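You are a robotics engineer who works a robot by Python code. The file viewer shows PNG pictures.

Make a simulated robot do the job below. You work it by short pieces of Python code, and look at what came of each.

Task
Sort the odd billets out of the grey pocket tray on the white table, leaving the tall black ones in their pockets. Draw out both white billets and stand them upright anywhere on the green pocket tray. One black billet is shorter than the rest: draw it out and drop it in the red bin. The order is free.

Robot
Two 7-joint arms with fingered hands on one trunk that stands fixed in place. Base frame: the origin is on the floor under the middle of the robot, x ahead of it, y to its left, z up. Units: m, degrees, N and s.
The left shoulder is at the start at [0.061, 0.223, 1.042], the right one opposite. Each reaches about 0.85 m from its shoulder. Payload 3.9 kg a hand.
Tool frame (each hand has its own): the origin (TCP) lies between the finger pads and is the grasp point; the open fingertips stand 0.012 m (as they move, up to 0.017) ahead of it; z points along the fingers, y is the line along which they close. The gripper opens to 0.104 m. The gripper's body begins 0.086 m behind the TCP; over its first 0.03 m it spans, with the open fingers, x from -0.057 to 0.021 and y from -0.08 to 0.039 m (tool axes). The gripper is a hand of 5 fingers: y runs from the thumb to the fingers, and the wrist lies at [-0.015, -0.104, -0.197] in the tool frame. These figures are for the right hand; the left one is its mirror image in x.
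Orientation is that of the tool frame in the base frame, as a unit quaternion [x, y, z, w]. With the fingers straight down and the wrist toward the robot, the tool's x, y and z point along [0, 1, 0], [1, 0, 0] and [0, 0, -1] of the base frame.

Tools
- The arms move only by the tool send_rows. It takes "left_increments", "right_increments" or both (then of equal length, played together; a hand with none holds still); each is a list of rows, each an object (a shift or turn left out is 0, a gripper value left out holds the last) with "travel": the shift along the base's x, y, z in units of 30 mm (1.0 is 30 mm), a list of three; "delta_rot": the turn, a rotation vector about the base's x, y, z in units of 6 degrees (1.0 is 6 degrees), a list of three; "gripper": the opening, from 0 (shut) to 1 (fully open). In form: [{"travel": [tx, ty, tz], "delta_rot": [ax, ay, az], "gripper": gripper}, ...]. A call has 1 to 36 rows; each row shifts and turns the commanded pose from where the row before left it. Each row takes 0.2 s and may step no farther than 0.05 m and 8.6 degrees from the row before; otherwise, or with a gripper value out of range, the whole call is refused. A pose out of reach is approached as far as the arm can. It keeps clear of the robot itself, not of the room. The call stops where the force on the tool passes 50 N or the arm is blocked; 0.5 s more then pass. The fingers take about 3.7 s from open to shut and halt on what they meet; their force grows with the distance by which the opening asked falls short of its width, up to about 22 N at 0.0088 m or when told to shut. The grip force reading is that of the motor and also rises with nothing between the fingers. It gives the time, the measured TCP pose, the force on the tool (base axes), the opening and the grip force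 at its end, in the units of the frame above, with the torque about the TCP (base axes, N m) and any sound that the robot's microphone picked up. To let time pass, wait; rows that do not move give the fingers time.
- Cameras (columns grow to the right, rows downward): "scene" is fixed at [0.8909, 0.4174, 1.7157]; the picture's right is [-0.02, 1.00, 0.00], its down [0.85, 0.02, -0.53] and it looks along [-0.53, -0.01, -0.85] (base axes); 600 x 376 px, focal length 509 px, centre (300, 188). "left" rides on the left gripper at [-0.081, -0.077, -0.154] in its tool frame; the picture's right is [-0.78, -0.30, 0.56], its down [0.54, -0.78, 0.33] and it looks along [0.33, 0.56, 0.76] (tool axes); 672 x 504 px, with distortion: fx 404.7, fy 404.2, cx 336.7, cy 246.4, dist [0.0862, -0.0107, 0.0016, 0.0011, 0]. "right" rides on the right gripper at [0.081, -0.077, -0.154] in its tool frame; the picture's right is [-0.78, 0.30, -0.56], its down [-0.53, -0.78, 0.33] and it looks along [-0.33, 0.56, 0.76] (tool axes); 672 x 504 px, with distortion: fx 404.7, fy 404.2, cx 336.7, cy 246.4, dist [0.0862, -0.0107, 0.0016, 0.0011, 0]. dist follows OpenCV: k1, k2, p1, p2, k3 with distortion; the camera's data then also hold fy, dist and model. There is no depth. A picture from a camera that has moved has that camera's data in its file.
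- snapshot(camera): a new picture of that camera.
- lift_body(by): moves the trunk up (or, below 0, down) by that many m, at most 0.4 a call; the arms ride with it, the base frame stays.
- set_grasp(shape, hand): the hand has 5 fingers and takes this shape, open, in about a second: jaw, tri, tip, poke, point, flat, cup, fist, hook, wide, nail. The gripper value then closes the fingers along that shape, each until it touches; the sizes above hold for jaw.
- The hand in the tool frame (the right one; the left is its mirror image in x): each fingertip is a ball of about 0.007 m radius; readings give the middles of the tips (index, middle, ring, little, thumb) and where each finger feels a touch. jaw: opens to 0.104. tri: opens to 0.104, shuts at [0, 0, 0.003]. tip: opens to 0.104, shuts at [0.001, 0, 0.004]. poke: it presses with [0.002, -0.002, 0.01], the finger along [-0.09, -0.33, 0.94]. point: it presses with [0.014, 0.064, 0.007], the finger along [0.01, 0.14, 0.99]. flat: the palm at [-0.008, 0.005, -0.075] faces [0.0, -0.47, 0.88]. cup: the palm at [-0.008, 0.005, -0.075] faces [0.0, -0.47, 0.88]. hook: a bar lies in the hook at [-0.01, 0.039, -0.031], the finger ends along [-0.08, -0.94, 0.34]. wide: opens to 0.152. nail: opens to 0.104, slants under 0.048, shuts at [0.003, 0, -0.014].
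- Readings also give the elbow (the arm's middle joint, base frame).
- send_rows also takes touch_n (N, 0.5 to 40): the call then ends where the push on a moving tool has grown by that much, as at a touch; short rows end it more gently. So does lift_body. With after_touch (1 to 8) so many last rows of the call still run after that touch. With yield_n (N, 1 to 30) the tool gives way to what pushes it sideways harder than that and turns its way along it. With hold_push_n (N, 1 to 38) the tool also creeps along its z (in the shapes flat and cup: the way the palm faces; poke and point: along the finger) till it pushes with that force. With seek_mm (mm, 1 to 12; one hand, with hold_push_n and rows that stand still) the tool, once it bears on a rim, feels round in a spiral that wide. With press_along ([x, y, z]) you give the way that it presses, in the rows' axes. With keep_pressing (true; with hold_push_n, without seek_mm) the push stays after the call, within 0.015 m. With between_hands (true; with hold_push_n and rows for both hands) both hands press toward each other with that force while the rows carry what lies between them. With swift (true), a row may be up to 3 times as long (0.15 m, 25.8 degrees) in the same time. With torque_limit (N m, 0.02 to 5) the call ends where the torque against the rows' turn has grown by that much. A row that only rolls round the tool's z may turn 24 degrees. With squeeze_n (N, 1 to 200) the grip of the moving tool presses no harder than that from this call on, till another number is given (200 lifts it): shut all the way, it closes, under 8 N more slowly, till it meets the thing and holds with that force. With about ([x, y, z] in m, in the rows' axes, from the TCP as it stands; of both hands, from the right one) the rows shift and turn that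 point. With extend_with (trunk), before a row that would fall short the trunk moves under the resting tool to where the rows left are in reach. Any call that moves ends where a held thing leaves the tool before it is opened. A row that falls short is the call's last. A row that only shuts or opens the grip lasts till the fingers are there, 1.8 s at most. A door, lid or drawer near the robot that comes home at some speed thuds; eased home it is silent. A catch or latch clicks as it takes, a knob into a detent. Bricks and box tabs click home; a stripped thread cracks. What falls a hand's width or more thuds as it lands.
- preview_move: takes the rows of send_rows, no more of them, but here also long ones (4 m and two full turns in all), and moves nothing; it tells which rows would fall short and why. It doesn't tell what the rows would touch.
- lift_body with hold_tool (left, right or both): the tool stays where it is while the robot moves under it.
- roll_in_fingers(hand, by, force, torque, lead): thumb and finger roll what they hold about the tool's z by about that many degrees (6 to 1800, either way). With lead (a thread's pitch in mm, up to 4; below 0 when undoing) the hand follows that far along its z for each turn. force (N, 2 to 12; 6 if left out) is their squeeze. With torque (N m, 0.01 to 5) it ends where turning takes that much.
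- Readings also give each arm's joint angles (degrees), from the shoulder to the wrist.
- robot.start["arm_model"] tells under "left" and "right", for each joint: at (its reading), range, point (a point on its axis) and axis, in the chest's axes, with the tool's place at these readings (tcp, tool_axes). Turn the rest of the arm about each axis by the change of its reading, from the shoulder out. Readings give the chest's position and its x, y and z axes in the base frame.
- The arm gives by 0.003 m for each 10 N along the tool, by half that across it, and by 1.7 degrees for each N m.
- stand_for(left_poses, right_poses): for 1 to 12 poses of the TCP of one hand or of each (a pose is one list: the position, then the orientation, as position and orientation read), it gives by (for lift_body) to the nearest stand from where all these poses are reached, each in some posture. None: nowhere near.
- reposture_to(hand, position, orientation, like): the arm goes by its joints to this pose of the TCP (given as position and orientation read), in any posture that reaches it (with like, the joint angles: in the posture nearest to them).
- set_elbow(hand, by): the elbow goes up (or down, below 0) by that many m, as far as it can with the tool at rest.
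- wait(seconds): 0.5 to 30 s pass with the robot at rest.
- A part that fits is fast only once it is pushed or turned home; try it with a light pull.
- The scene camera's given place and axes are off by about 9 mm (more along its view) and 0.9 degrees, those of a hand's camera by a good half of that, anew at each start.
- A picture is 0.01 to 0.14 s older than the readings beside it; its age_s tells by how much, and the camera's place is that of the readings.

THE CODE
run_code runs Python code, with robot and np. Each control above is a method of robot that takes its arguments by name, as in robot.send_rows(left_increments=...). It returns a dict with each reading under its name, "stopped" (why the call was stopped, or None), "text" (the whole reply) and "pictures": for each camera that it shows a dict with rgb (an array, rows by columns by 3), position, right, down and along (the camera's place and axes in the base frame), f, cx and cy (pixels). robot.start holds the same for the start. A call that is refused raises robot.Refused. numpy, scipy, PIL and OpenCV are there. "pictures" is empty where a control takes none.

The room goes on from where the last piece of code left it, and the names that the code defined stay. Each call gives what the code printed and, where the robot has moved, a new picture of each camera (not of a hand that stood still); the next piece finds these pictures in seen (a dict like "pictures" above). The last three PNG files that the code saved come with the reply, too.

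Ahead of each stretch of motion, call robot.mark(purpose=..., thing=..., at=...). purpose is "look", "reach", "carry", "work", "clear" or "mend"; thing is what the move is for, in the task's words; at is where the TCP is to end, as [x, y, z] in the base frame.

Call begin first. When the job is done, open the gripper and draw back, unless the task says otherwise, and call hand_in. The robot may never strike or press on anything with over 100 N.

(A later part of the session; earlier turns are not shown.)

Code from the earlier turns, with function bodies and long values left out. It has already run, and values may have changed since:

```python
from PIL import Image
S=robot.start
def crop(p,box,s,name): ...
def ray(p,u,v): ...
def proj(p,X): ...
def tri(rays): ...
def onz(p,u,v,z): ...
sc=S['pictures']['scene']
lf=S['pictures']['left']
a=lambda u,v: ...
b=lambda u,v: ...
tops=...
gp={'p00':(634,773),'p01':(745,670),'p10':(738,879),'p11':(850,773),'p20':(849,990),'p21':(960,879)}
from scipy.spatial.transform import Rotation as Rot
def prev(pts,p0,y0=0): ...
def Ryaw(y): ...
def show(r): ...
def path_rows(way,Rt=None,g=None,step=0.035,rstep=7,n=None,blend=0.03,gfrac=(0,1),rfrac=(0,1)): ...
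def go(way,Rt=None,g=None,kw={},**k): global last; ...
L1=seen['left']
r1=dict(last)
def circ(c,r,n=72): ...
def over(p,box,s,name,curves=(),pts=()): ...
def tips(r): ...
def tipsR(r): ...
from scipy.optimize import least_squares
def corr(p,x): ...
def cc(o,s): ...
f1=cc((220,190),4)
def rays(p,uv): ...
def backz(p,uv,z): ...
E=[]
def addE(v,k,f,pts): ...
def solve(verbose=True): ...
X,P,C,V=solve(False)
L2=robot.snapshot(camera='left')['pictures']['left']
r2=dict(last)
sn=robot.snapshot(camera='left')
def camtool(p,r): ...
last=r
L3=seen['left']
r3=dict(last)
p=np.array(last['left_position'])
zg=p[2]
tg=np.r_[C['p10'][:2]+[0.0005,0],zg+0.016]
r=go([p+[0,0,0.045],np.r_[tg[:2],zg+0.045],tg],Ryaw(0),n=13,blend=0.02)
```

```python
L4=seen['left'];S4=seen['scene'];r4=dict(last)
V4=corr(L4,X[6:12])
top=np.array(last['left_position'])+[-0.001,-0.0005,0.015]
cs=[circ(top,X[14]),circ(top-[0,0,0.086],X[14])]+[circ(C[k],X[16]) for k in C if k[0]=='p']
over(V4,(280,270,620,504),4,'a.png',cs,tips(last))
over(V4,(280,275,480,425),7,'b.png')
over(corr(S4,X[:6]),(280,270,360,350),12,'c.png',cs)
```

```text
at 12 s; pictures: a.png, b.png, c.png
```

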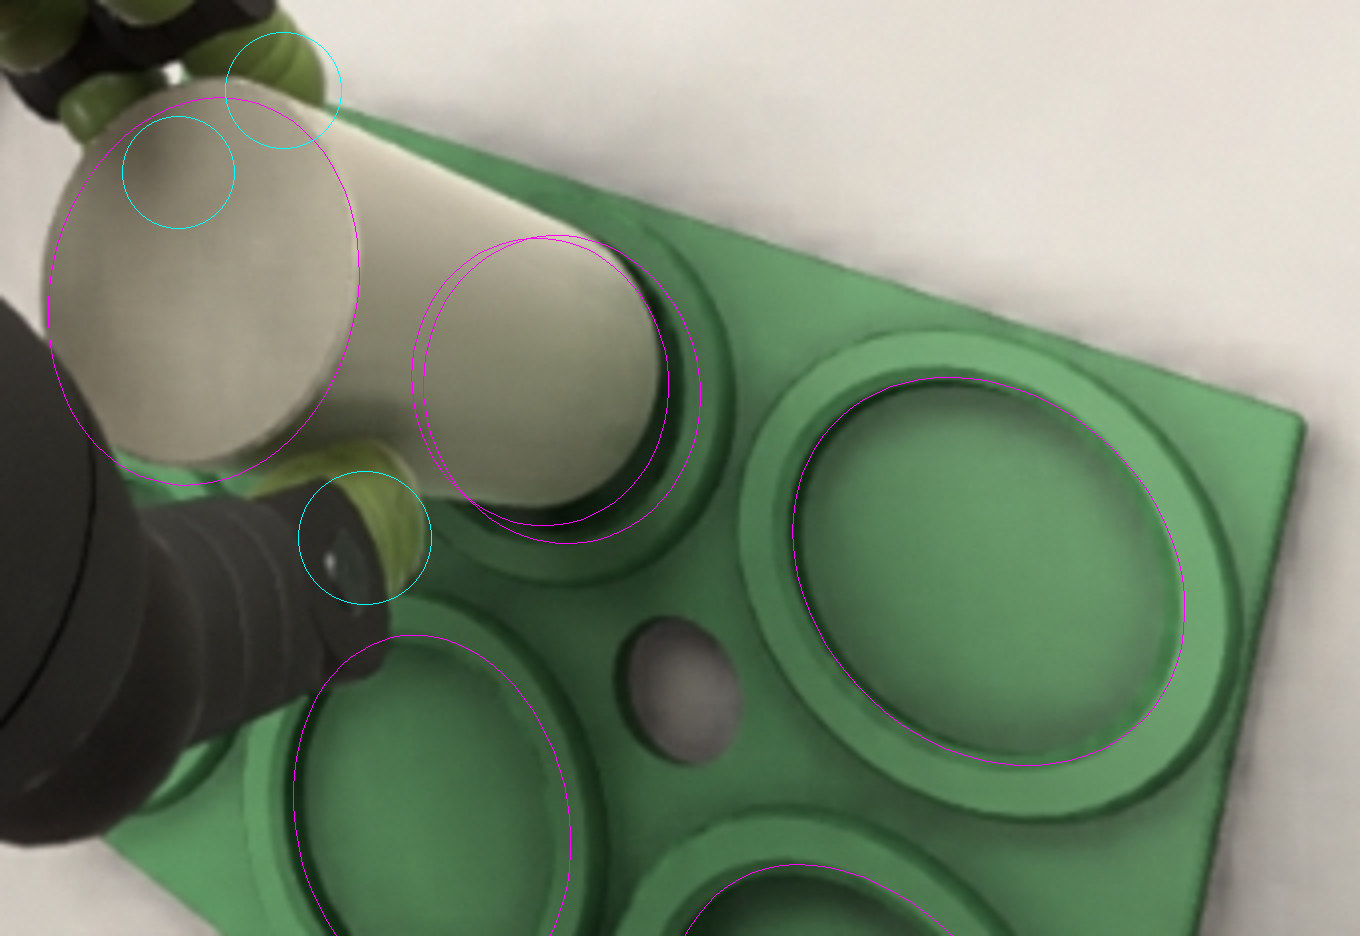

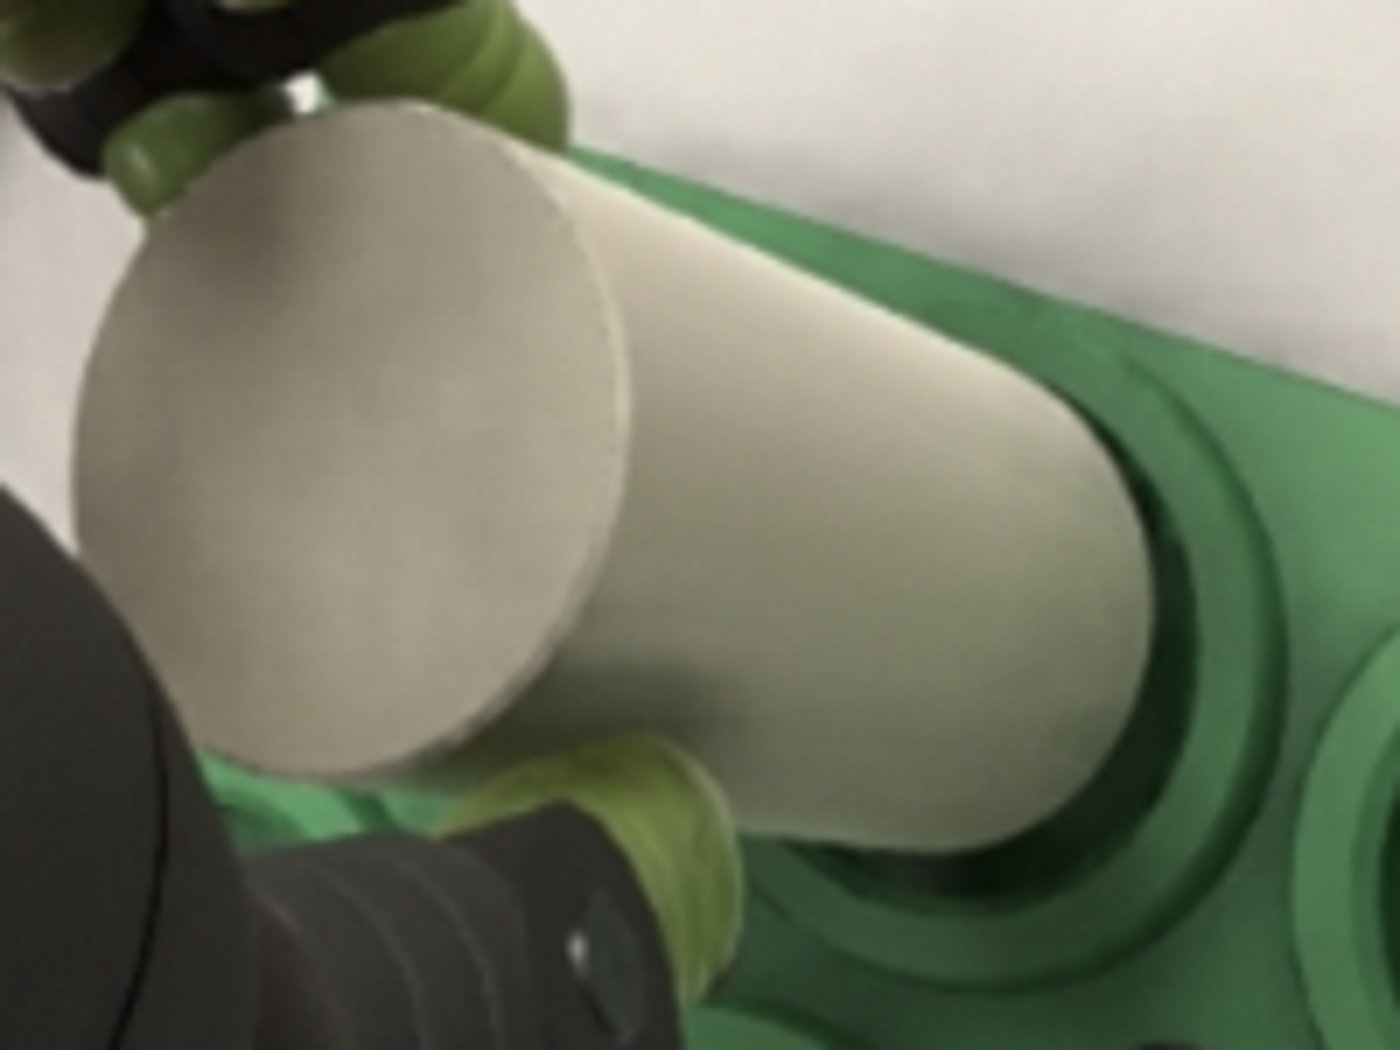

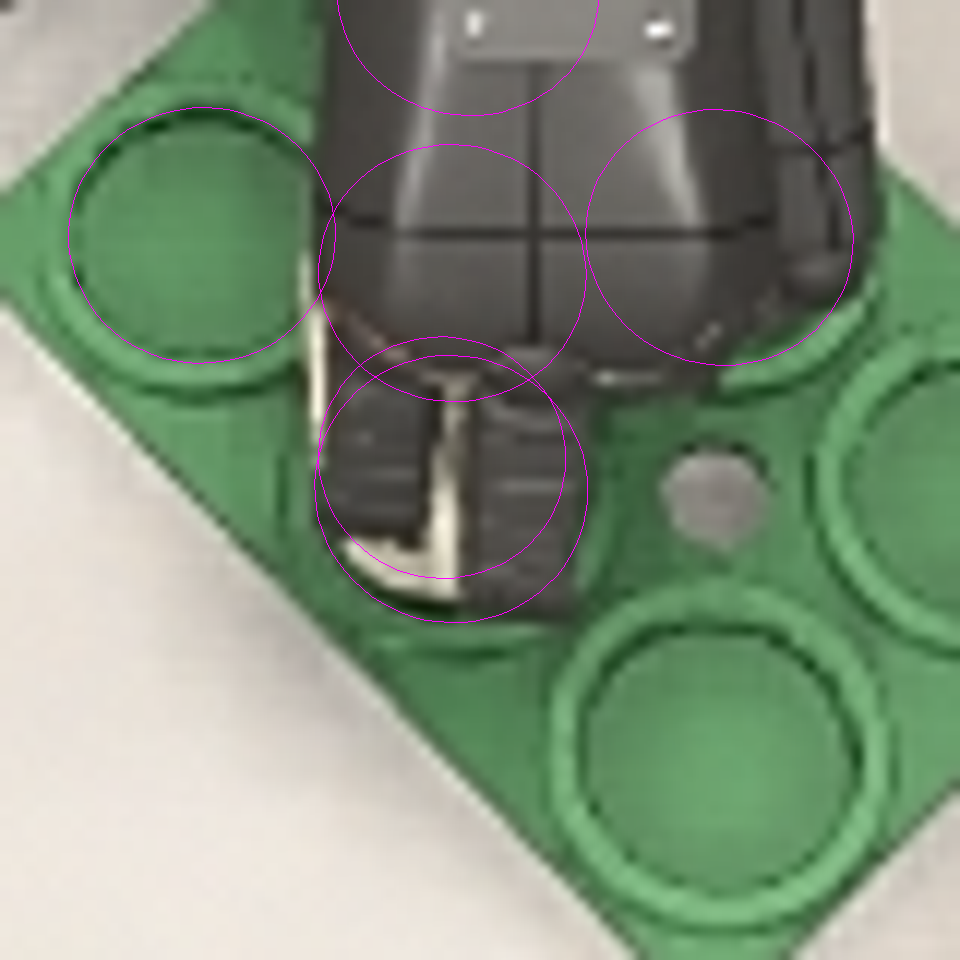

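```python
f7=cc((280,275),7);f4=cc((280,270),4);f12=cc((280,270),12)
VS=corr(sc,X[:6])
def fitc(ob,x0,r=None,z=None):
    def res(x):
        zz=z if z is not None else x[2];rr=r if r is not None else x[3]
        out=[]
        for v,uv in ob:
            Q,t=backz(v,uv,zz);out.append((np.linalg.norm(Q[:,:2]-x[:2],axis=1)-rr)/t*v['f'])
        return np.r_[np.concatenate(out),(x-np.r_[x0,0.02])*0.01]
    s=least_squares(res,np.r_[x0,0.02],x_scale=0.01);x=s.x
    return np.r_[x[:2],z if z is not None else x[2],r if r is not None else x[3]],np.std(s.fun).round(2)
foot=[f7(*x) for x in [(1050,390),(1100,440),(1137,510),(1153,590),(1142,680),(1100,765),(1040,822),(960,850)]]
topp=[f7(*x) for x in [(390,98),(280,122),(180,195),(105,320),(73,470),(85,580),(330,775),(450,745),(550,655),(612,530),(632,400),(605,260),(530,160)]]
sf=[f12(*x) for x in [(345,553),(380,580),(420,596),(450,598)]]
pin=[f7(*x) for x in [(1160,500),(1190,570),(1200,640),(1185,735),(1135,825),(1060,885),(970,905),(880,888)]]
pout=[f7(*x) for x in [(1150,385),(1215,460),(1258,570),(1266,660),(1240,800),(1160,915),(1060,972),(960,985),(850,960),(780,915)]]
print('top',fitc([(V4,topp)],top,r=0.0198))
print('foot',fitc([(V4,foot),(VS,sf)],top-[0,0,0.086],r=0.0197))
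for z in (0.768,0.772,0.776): print(fitc([(V4,foot)],top,r=0.0197,z=z))
print('pin',fitc([(V4,pin)],C['p10'],z=0.758,r=0.0208));print('pout',fitc([(V4,pout)],C['p10'],z=0.758,r=0.0272))
p00o=[f4(*x) for x in [(930,330),(820,365),(755,445),(738,530),(775,660),(880,770),(1030,815),(1150,785),(1215,705),(1228,620),(1185,480),(1070,370)]]
print('p00',fitc([(V4,p00o)],C['p00'],z=0.758),C['p00'],C['p10'])
```

```text
top (array([0.5905, 0.4368, 0.8594, 0.0198]), np.float64(0.42))
foot (array([0.5929, 0.4391, 0.7697, 0.0197]), np.float64(0.18))
(array([0.5933, 0.4396, 0.768 , 0.0197]), np.float64(0.26))
(array([0.5923, 0.4385, 0.772 , 0.0197]), np.float64(0.12))
(array([0.5914, 0.4374, 0.776 , 0.0197]), np.float64(0.06))
pin (array([0.5913, 0.4417, 0.758 , 0.0208]), np.float64(0.54))
pout (array([0.5918, 0.4424, 0.758 , 0.0272]), np.float64(0.59))
p00 (array([0.5501, 0.4007, 0.758 , 0.0277]), np.float64(0.25)) [0.5493 0.3994 0.7579] [0.5912 0.4408 0.7579]
at 12 s; pictures: none, as the robot has not moved
```

```python
def rel(lst,**kw):
    global last
    rows=[]
    for e in lst:
        row={'travel':[float(x)/0.03 for x in e[:3]]}
        if len(e)>3 and e[3] is not None: row['gripper']=e[3]
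        rows.append(row)
    r=robot.send_rows(left_increments=rows,**kw);last=r;show(r);return r
r=rel([[-0.0008,0.003,-0.003],[0,0,-0.004],[0,0,-0.003],[0,0,-0.003]]+[[0,0,-0.002]]*5,touch_n=3)
```

```text
stopped stopped in row 8 (left hand): the force on the tool changed by as much as was asked; the commanded pose now lies on the row's line, as far along as the tool got
t 14.0
left_position [0.592, 0.4436, 0.8252]
left_orientation [0.707, 0.707, -0.001, 0.0]
left_wrist_force [0.0, 0.1, -0.2]
left_torque [0.0, 0.01, -0.01]
left_gripper_width 0.0323
left_finger_force 12.2
left_fingertips [[-0.0095, 0.023, 0.0036], [0.0085, 0.022, 0.0051], [0.0252, -0.0045, -0.0656], [0.037, -0.0049, -0.0707], [-0.0005, -0.0268, 0.0031]]
left_joint angles [86.9, 69.9, -75.2, 87.2, 73.3, -56.7, 20.0]
left_elbow [0.1881, 0.5239, 1.0163]
left_touch [[-0.0077, 0.0183, 0.0041], [0.0061, 0.0174, 0.0038], None, None, [-0.0012, -0.0209, 0.0029]]
at 14 s; pictures: scene, left
```

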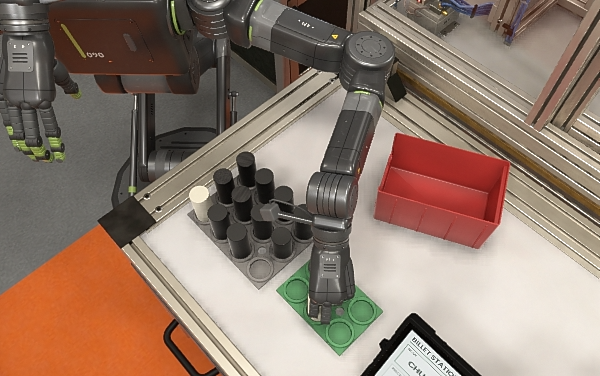

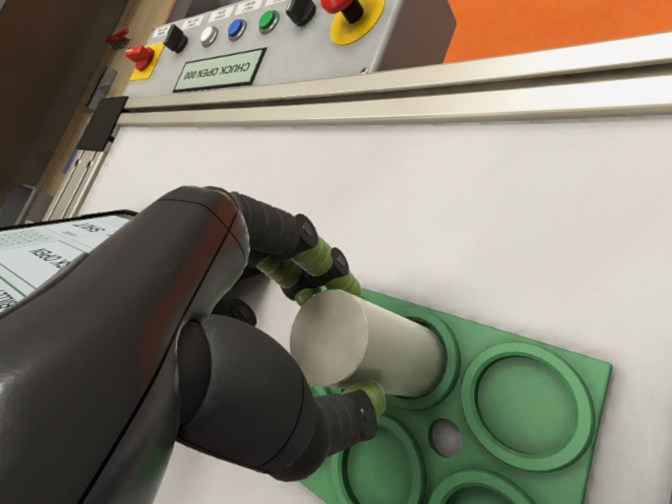

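```python
L5=seen['left'];r5=dict(last)
over(L5,(340,285,480,425),8,'a.png')
over(seen['scene'],(280,270,360,350),10,'b.png')
```

```text
at 14 s; pictures: a.png, b.png
```

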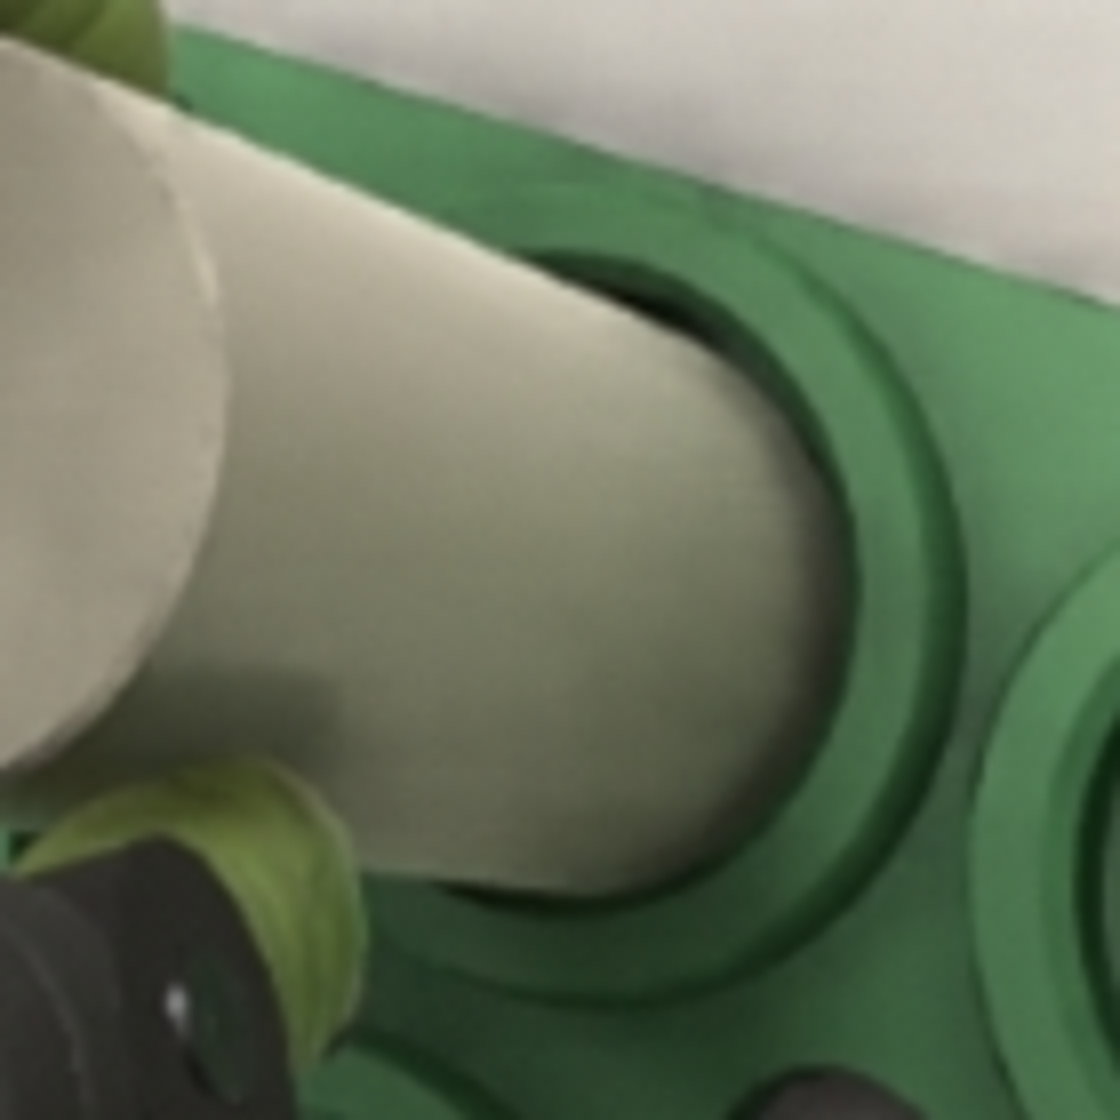

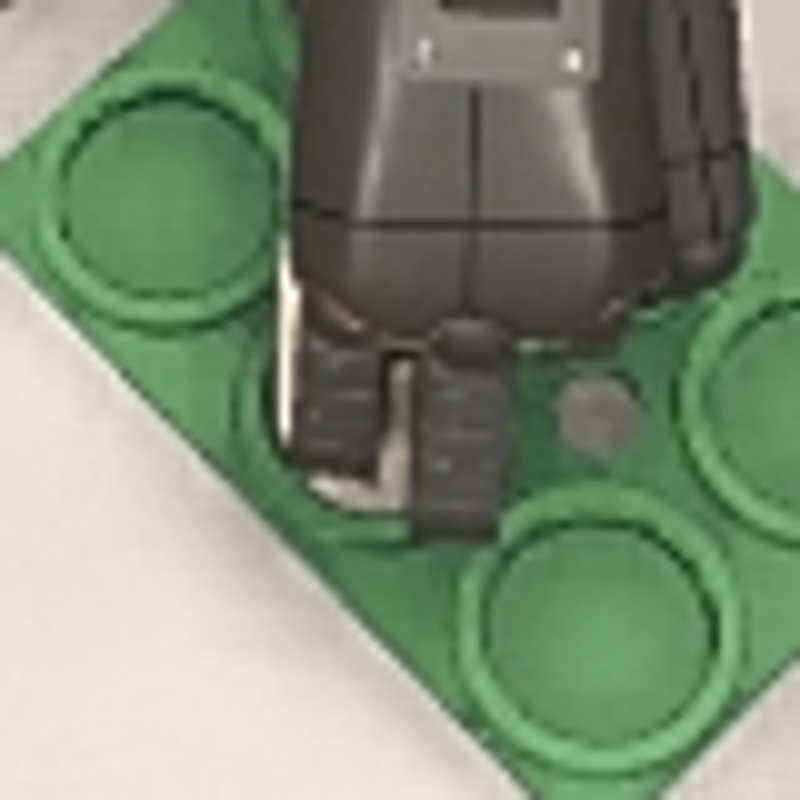

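```python
p=np.array(last['left_position'])
robot.mark(purpose='clear',thing='white billet',at=[float(p[0]),float(p[1]),0.89])
r=robot.send_rows(left_increments=[{'gripper':0.6}]);last=r;print(r['left_gripper_width'],r.get('left_touch'))
assert r['left_gripper_width']>0.055
p=np.array(last['left_position'])
tg=np.r_[C['W2'][:2],0.868]
robot.mark(purpose='reach',thing='second white billet',at=[float(tg[0]),float(tg[1]),0.825])
r=go([np.r_[p[:2],0.9],np.r_[tg[:2],0.9],tg],Ryaw(-90),n=20,blend=0.035,rfrac=(0.1,0.97))
L6=robot.snapshot(camera='left')['pictures']['left'];r6=dict(last)
for k in ['r2a','r2b','r3b','r3c','r2c','r1c']: C[k]=onz(VS,*a(*tops[k]),X[12])
over(corr(L6,X[6:12]),(220,190,580,504),4,'a.png',[circ(C[k],X[14]) for k in ['W2','r2a','r2b','r3b','r1a']],tips(last))
```

```text
0.0632 None
20 rows
stopped None
t 20.1
left_position [0.3807, 0.1971, 0.8684]
left_orientation [1.0, -0.002, -0.001, -0.001]
left_wrist_force [0.4, -0.4, 0.1]
left_torque [0.04, 0.0, 0.01]
left_gripper_width 0.0632
left_finger_force 0.0
left_fingertips [[-0.0077, 0.0395, 0.0039], [0.0088, 0.0383, 0.0041], [0.0251, -0.0072, -0.055], [0.0374, -0.0087, -0.062], [-0.0004, -0.0389, 0.0032]]
left_joint angles [85.1, 68.7, -67.2, 121.6, 113.0, -71.2, -40.1]
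left_elbow [0.1979, 0.5205, 1.0161]
at 20 s; pictures: scene, left, a.png
```

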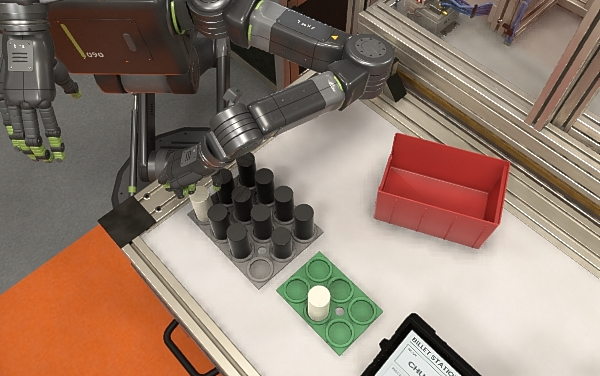

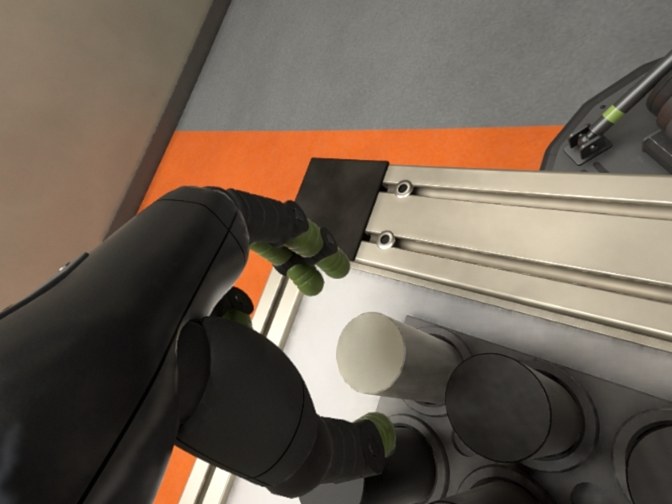

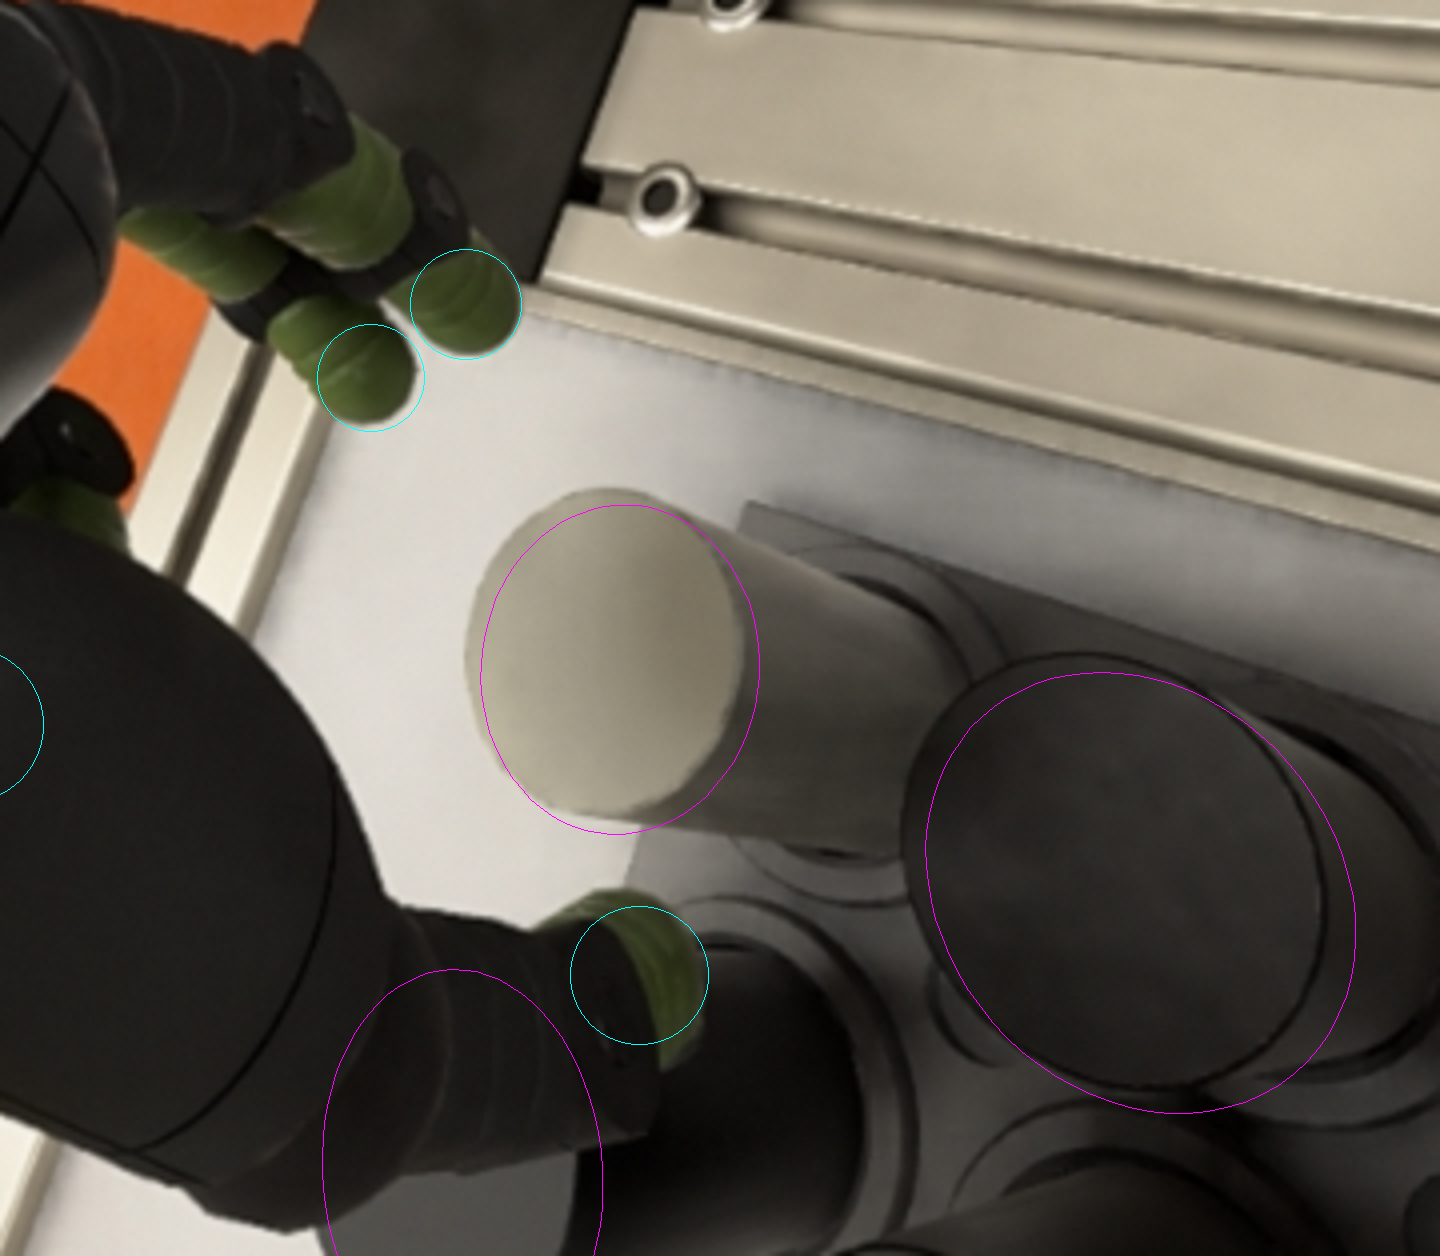

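```python
cts=[camtool(p,r) for p,r in ((lf,S),(L1,r1),(L2,r2),(L3,r3),(L4,r4),(L5,r5),(L6,r6))]
cp=np.mean([c[0] for c in cts],0);cR=np.mean([c[1] for c in cts],0);print(cp,np.std([c[0] for c in cts],0))
def lcam(p,r):
    Rr=Rot.from_quat(r['left_orientation']);q=dict(p);q['position']=np.array(r['left_position'])+Rr.apply(cp)
    q['right'],q['down'],q['along']=Rr.apply(cR);return corr(q,X[6:12])
def intool(r,Q): return Rot.from_quat(r['left_orientation']).inv().apply(np.array(Q)[:3]-np.array(r['left_position']))
v4=lcam(L4,r4)
for z in (None,0.856,0.858): 
    t,e=fitc([(v4,topp)],top,r=0.0198,z=z);print('held top',intool(r4,t),e)
w2=[f1(*x) for x in [(610,487),(540,507),(485,570),(464,660),(485,750),(540,800),(600,814),(670,795),(725,725),(743,650),(725,560),(675,503)]]
v6=lcam(L6,r6)
for z in (None,0.8404,0.8424):
    t,e=fitc([(v6,w2)],C['W2'],r=0.0198,z=z);print('W2',t,intool(r6,t),e)
over(v6,(220,190,580,504),3,'a.png',[circ(C[k],X[14]) for k in ['W2','r2a','r2b','r3b','r1a']],tips(last))
```

```text
[-0.0821 -0.0778 -0.1532] [0.0005 0.001  0.0007]
held top [-0.0027 -0.0021 -0.018 ] 0.42
held top [-0.0011 -0.0007 -0.015 ] 0.61
held top [-0.0022 -0.0016 -0.017 ] 0.45
W2 [0.3824 0.1976 0.8439 0.0198] [ 0.0017 -0.0004  0.0245] 0.31
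W2 [0.3839 0.1963 0.8404 0.0198] [0.0033 0.0008 0.028 ] 0.46
W2 [0.3831 0.197  0.8424 0.0198] [0.0024 0.0001 0.026 ] 0.35
at 20 s; pictures: a.png
```

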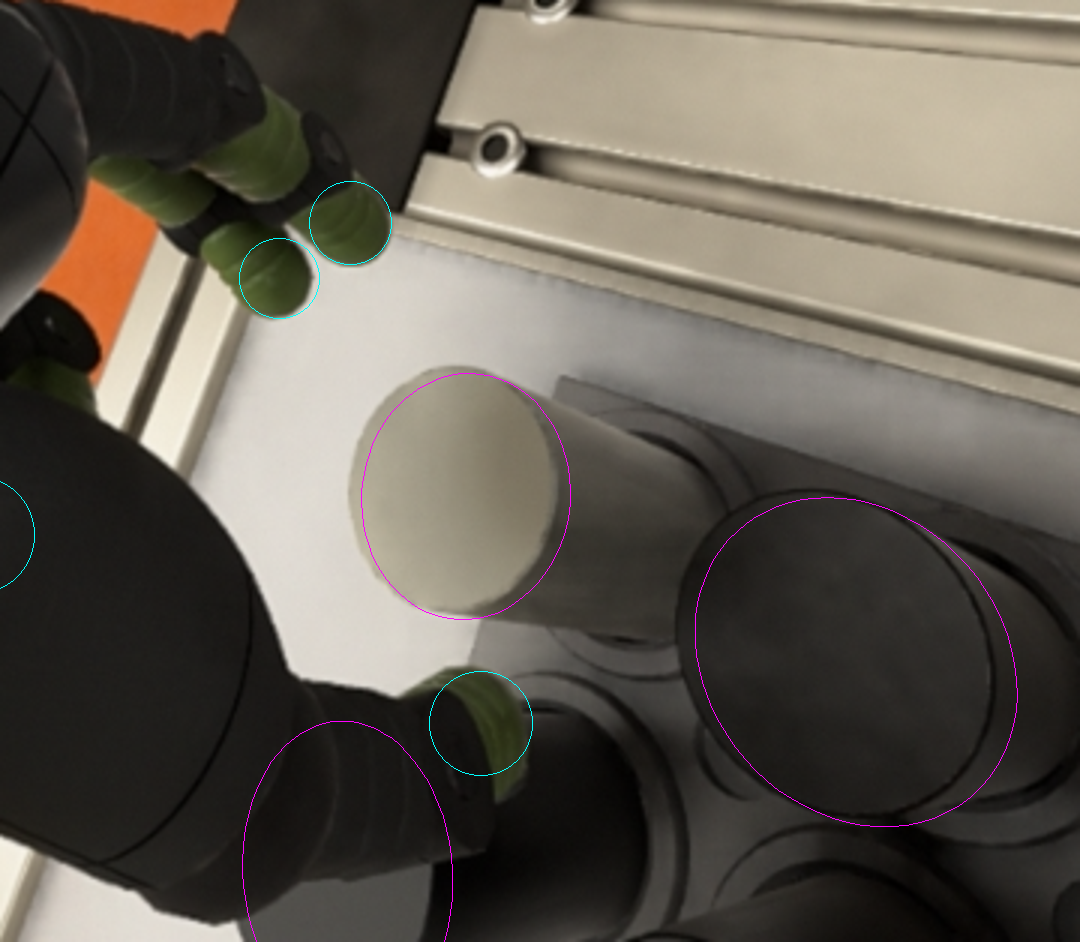

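```python
tg=np.array([0.3840,0.1960,0.8252])
robot.mark(purpose='reach',thing='second white billet',at=[float(x) for x in tg])
r=go([tg+[0,0,0.03],tg],Ryaw(-90),n=5,blend=0.006,kw=dict(touch_n=4))
L7=robot.snapshot(camera='left')['pictures']['left'];r7=dict(last)
if r['stopped'] is None:
    r=robot.send_rows(left_increments=[{'gripper':0.0}],squeeze_n=12);last=r;show(r)
Image.fromarray(L7['rgb']).save('a.png')
```

```text
5 rows
stopped None
t 22.3
left_position [0.384, 0.1946, 0.824]
left_orientation [1.0, 0.002, -0.001, 0.0]
left_wrist_force [0.2, 0.2, -0.4]
left_torque [-0.02, 0.04, 0.0]
left_gripper_width 0.0632
left_finger_force 0.0
left_fingertips [[-0.0077, 0.0395, 0.0039], [0.0088, 0.0383, 0.0041], [0.0251, -0.0072, -0.055], [0.0374, -0.0087, -0.062], [-0.0004, -0.0389, 0.0032]]
left_joint angles [80.9, 68.4, -71.3, 121.0, 108.6, -65.8, -42.9]
left_elbow [0.1915, 0.5216, 1.0013]
stopped None
t 24.4
left_position [0.3839, 0.1946, 0.8241]
left_orientation [1.0, 0.003, -0.001, -0.001]
left_wrist_force [0.3, 1.2, 0.1]
left_torque [0.03, -0.01, -0.03]
left_gripper_width 0.0325
left_finger_force 8.7
left_fingertips [[-0.0089, 0.0215, 0.0041], [0.0095, 0.0194, 0.0025], [0.0249, -0.0071, -0.0603], [0.0356, -0.008, -0.0665], [-0.0009, -0.0278, 0.0035]]
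left_joint angles [80.9, 68.4, -71.3, 121.0, 108.5, -65.8, -42.8]
left_elbow [0.1915, 0.5216, 1.0013]
left_mean force [0.09, -0.13, -0.05]
left_touch [[-0.0072, 0.0163, 0.0041], [0.0064, 0.0145, 0.003], None, None, [-0.0008, -0.0232, 0.0031]]
right_mean force [-0.08, 0.3, 0.07]
at 24 s; pictures: scene, left, a.png
```

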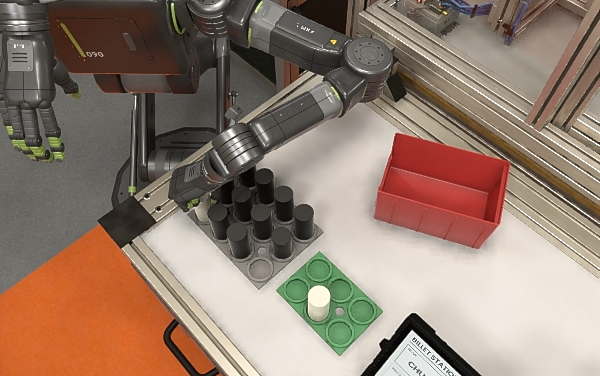

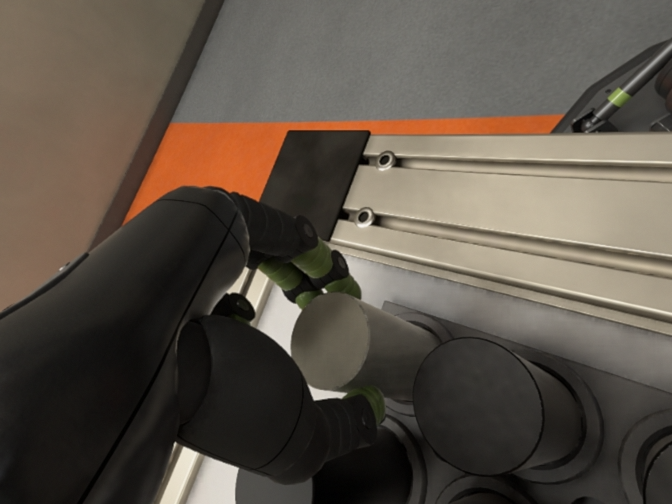

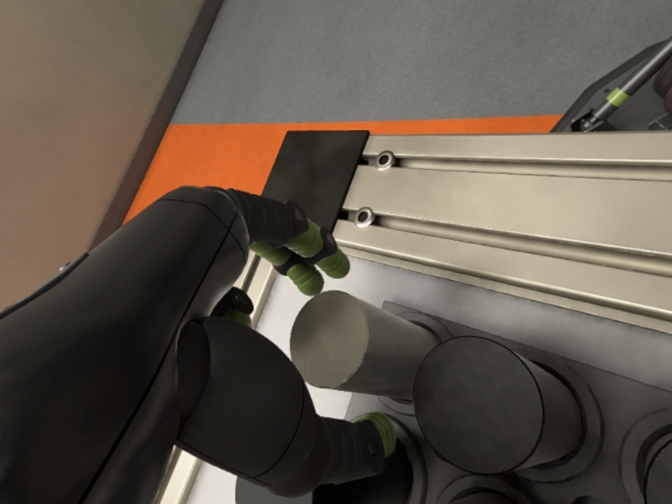

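```python
p=np.array(last['left_position']);zg=p[2]
off=Ryaw(-45).apply([-0.0012,-0.0015,0])
tg=np.r_[C['p01'][:2]+[0.0005,0.001]-off[:2],zg+0.016];print(tg)
robot.mark(purpose='carry',thing='second white billet',at=[float(tg[0]),float(tg[1]),float(zg)])
r=go([p+[0,0,0.135],np.r_[tg[:2],zg+0.135],tg],Ryaw(-45),n=22,blend=0.04,rfrac=(0.22,0.85))
L8=robot.snapshot(camera='left')['pictures']['left'];S8=robot.snapshot(camera='scene')['pictures']['scene'];r8=dict(last)
over(L8,(280,275,480,425),7,'a.png')
over(S8,(285,225,365,305),12,'b.png')
```

```text
[0.5082 0.4438 0.8401]
22 rows
stopped None
t 29.3
left_position [0.5081, 0.445, 0.8413]
left_orientation [0.925, 0.381, 0.002, 0.001]
left_wrist_force [-0.8, 0.1, -1.1]
left_torque [0.03, -0.03, -0.02]
left_gripper_width 0.0304
left_finger_force 12.0
left_fingertips [[-0.008, 0.0216, 0.0042], [0.0087, 0.0188, 0.0038], [0.0253, -0.0037, -0.066], [0.037, -0.0055, -0.0701], [-0.0005, -0.0273, 0.0035]]
left_joint angles [82.3, 79.0, -68.4, 85.9, 111.0, -65.2, -44.0]
left_elbow [0.1407, 0.5399, 1.0228]
left_touch [[-0.0074, 0.0169, 0.0038], [0.0071, 0.0152, 0.0031], None, None, [-0.0015, -0.0231, 0.003]]
at 29 s; pictures: scene, left, a.png, b.png
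```

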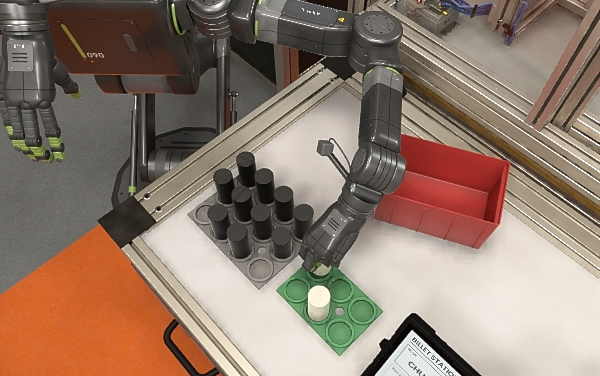

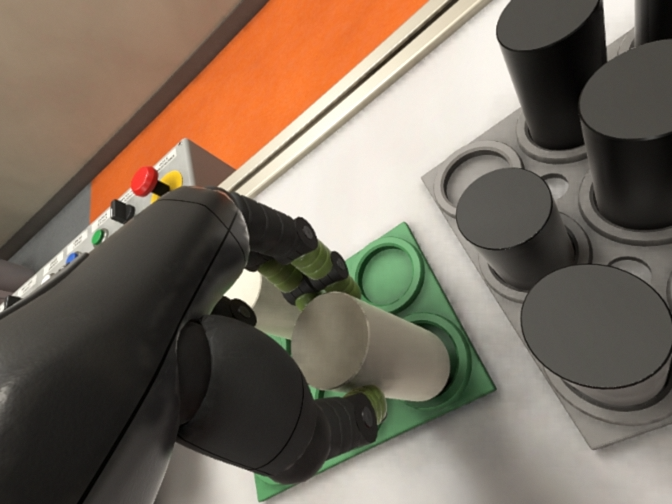

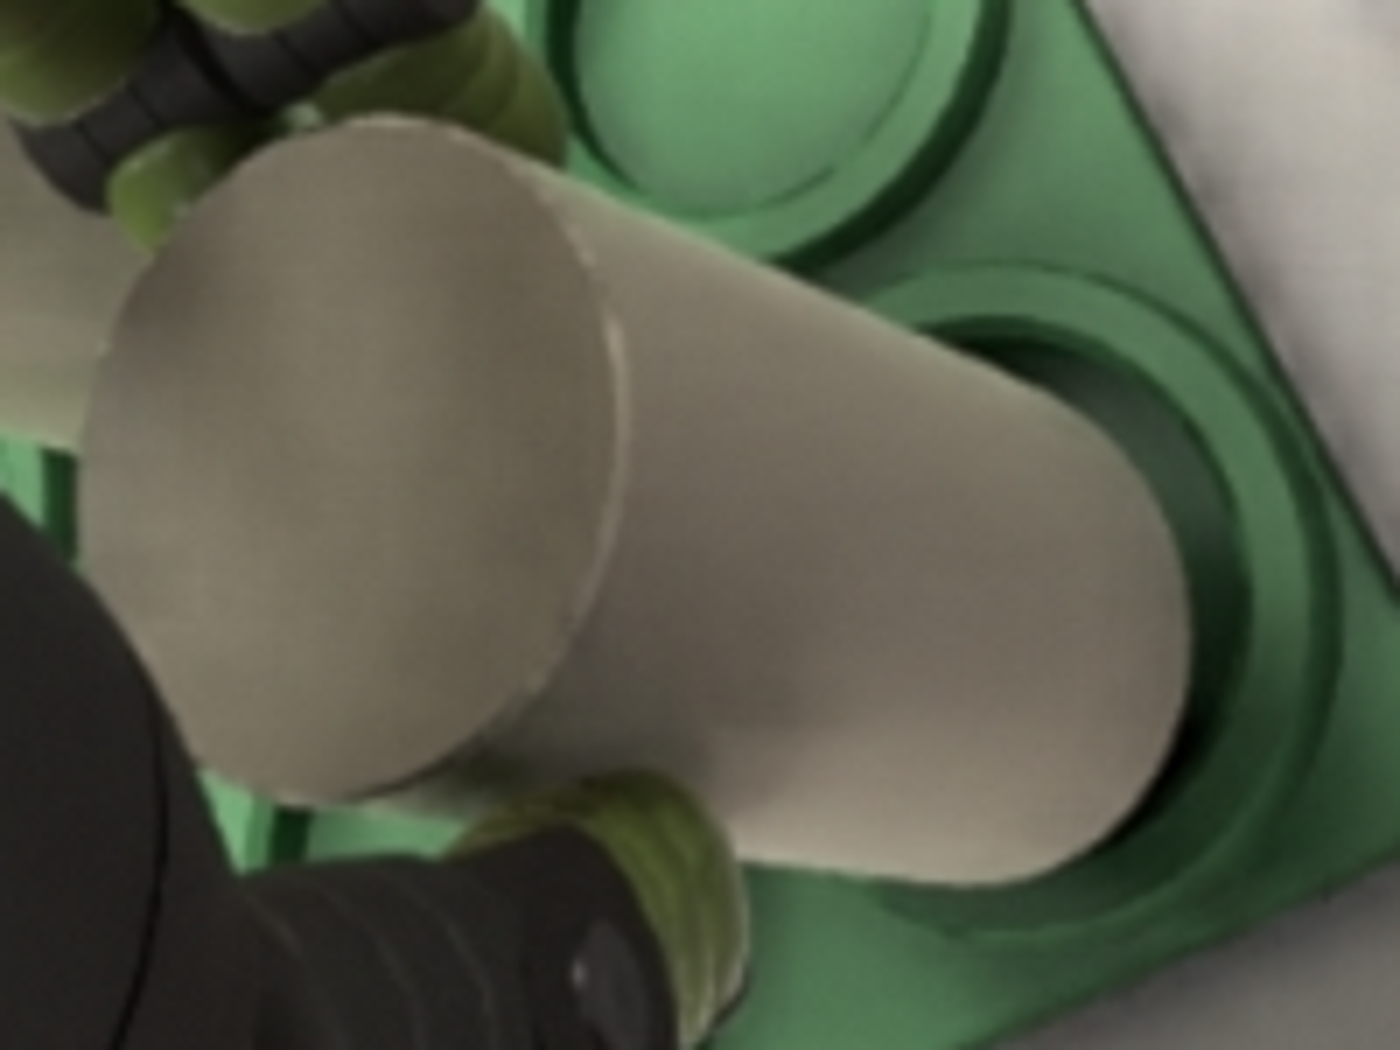

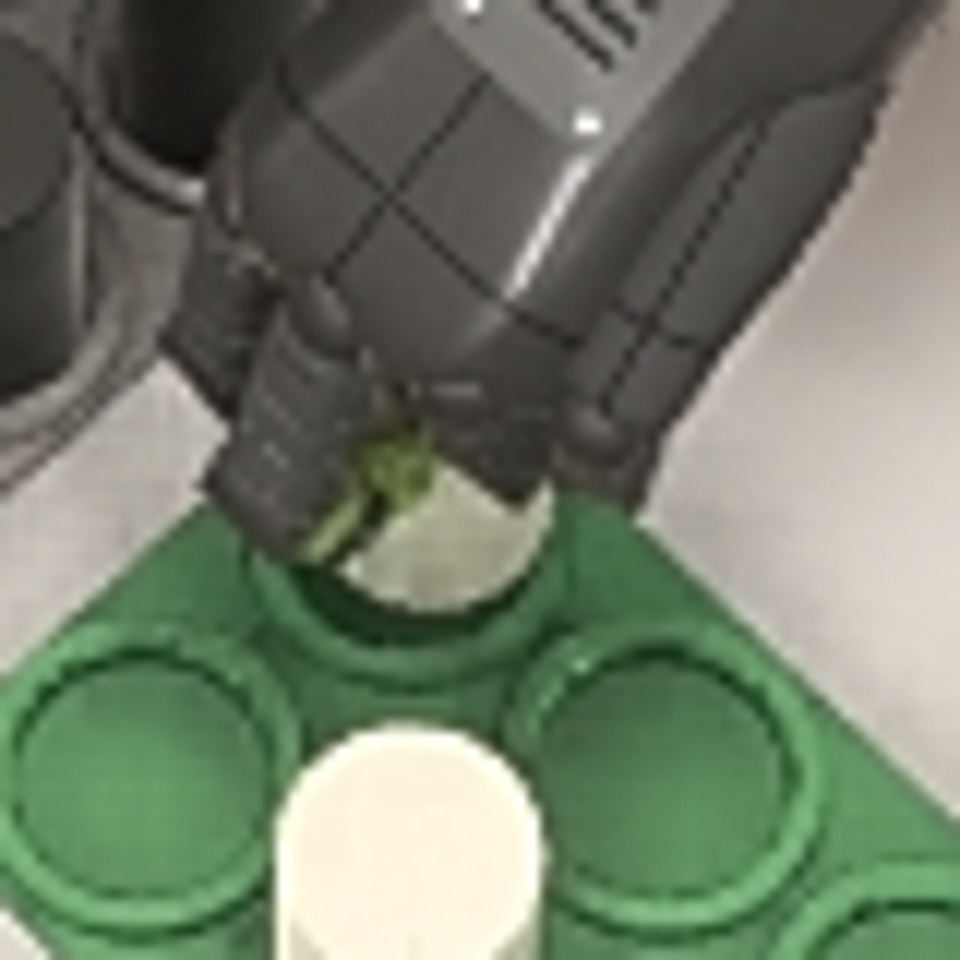

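```python
v8=lcam(L8,r8);g12=cc((285,225),12)
foot=[f7(*x) for x in [(1080,412),(1135,470),(1175,550),(1190,635),(1178,720),(1135,805),(1070,862),(980,885)]]
topp2=[f7(*x) for x in [(395,113),(280,138),(175,222),(105,345),(77,490),(88,600),(330,803),(450,765),(555,670),(615,545),(632,410),(600,265),(530,175)]]
sf=[g12(*x) for x in [(350,578),(385,602),(435,612),(490,598),(530,565),(552,520)]]
pout=[f7(*x) for x in [(900,288),(1000,268),(1100,283),(1200,345),(1270,445),(1308,580),(1295,735),(1235,850),(1140,915),(1030,935)]]
sp=[g12(*x) for x in [(252,560),(285,622),(345,668),(415,680),(490,660),(550,605),(567,550)]]
tp=np.array(r8['left_position'])+[0,0,0.017]
print('top',fitc([(v8,topp2)],tp,r=0.0198),fitc([(v8,topp2)],tp,r=0.0198,z=tp[2]))
print('foot',fitc([(v8,foot),(VS,sf)],tp-[0,0,0.086],r=0.0197))
for z in (0.770,0.773): print(fitc([(v8,foot)],tp,r=0.0197,z=z),fitc([(VS,sf)],tp,r=0.0197,z=z))
print('pocket',fitc([(v8,pout)],C['p01'],z=0.758,r=0.0274),fitc([(VS,sp)],C['p01'],z=0.758,r=0.0274),fitc([(v8,pout),(VS,sp)],C['p01']),C['p01'])
over(v8,(430,140,672,420),4,'a.png',[circ(C[k],X[14]) for k in ['S','c','r1b']])
```

```text
top (array([0.5041, 0.4456, 0.8592, 0.0198]), np.float64(0.25)) (array([0.5047, 0.4456, 0.8583, 0.0198]), np.float64(0.28))
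foot (array([0.5049, 0.4458, 0.7698, 0.0197]), np.float64(0.32))
(array([0.5048, 0.4457, 0.77  , 0.0197]), np.float64(0.26)) (array([0.505 , 0.4471, 0.77  , 0.0197]), np.float64(0.06))
(array([0.5038, 0.4456, 0.773 , 0.0197]), np.float64(0.18)) (array([0.5062, 0.447 , 0.773 , 0.0197]), np.float64(0.06))
pocket (array([0.5078, 0.4423, 0.758 , 0.0274]), np.float64(0.48)) (array([0.5047, 0.4431, 0.758 , 0.0274]), np.float64(0.09)) (array([0.5064, 0.4424, 0.7621, 0.0272]), np.float64(0.38)) [0.5058 0.443  0.7579]
at 29 s; pictures: a.png
```

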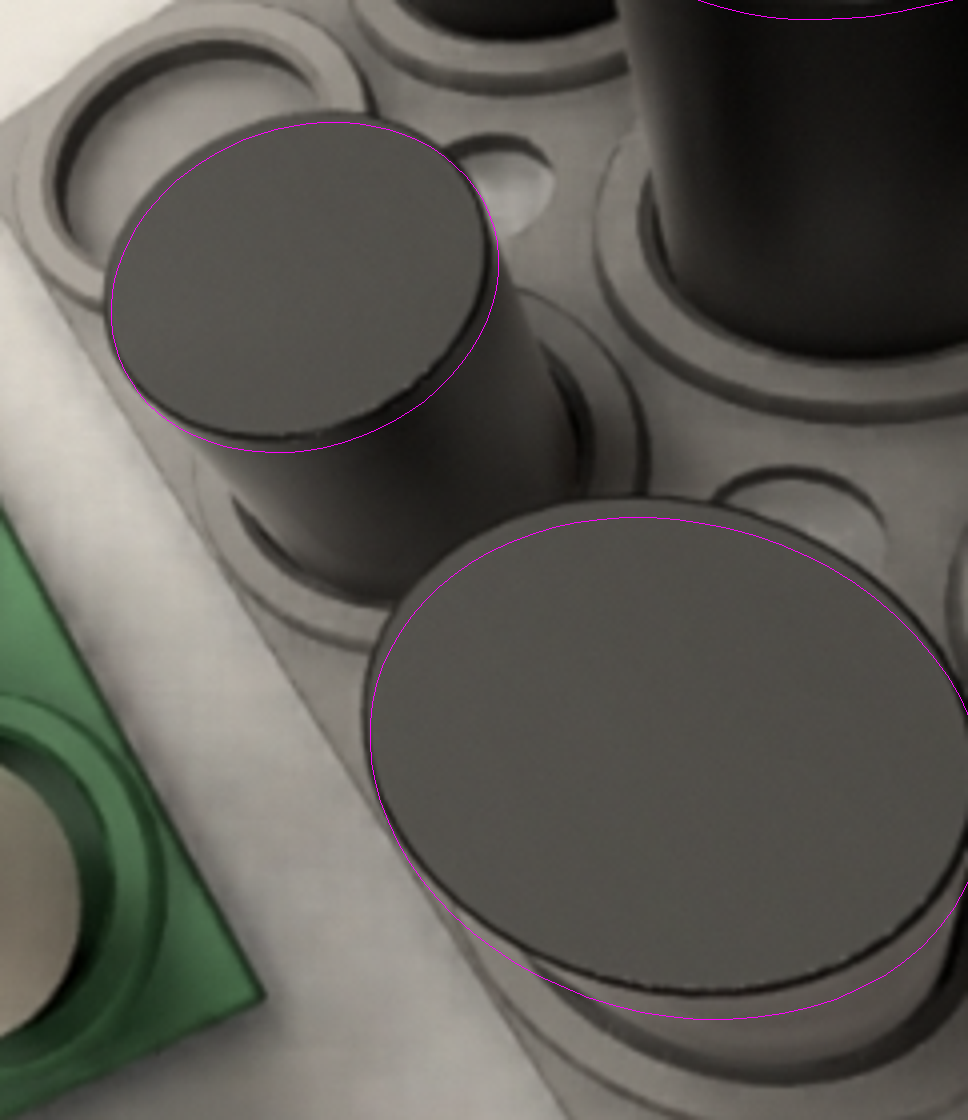

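```python
r=rel([[0.0015,-0.0034,-0.002],[0,0,-0.004],[0,0,-0.004],[0,0,-0.003]]+[[0,0,-0.002]]*5,touch_n=3)
L9=robot.snapshot(camera='left')['pictures']['left'];S9=robot.snapshot(camera='scene')['pictures']['scene'];r9=dict(last)
over(L9,(340,285,490,425),7,'a.png')
over(S9,(285,225,365,305),10,'b.png')
```

```text
stopped stopped in row 8 (left hand): the force on the tool changed by as much as was asked; the commanded pose now lies on the row's line, as far along as the tool got
t 31.5
left_position [0.5089, 0.442, 0.8251]
left_orientation [0.925, 0.381, 0.002, 0.001]
left_wrist_force [0.1, 0.3, -0.4]
left_torque [-0.03, -0.02, 0.03]
left_gripper_width 0.0311
left_finger_force 12.1
left_fingertips [[-0.008, 0.0216, 0.0042], [0.0096, 0.0183, 0.003], [0.0253, -0.0037, -0.066], [0.037, -0.0055, -0.0701], [-0.0012, -0.0276, 0.0032]]
left_joint angles [80.2, 78.7, -68.8, 86.2, 110.9, -62.7, -44.5]
left_elbow [0.1408, 0.5407, 1.0194]
left_touch [[-0.0074, 0.0173, 0.0032], [0.0076, 0.0156, 0.0031], None, None, [0.0003, -0.0231, 0.0024]]
at 32 s; pictures: scene, left, a.png, b.png
```

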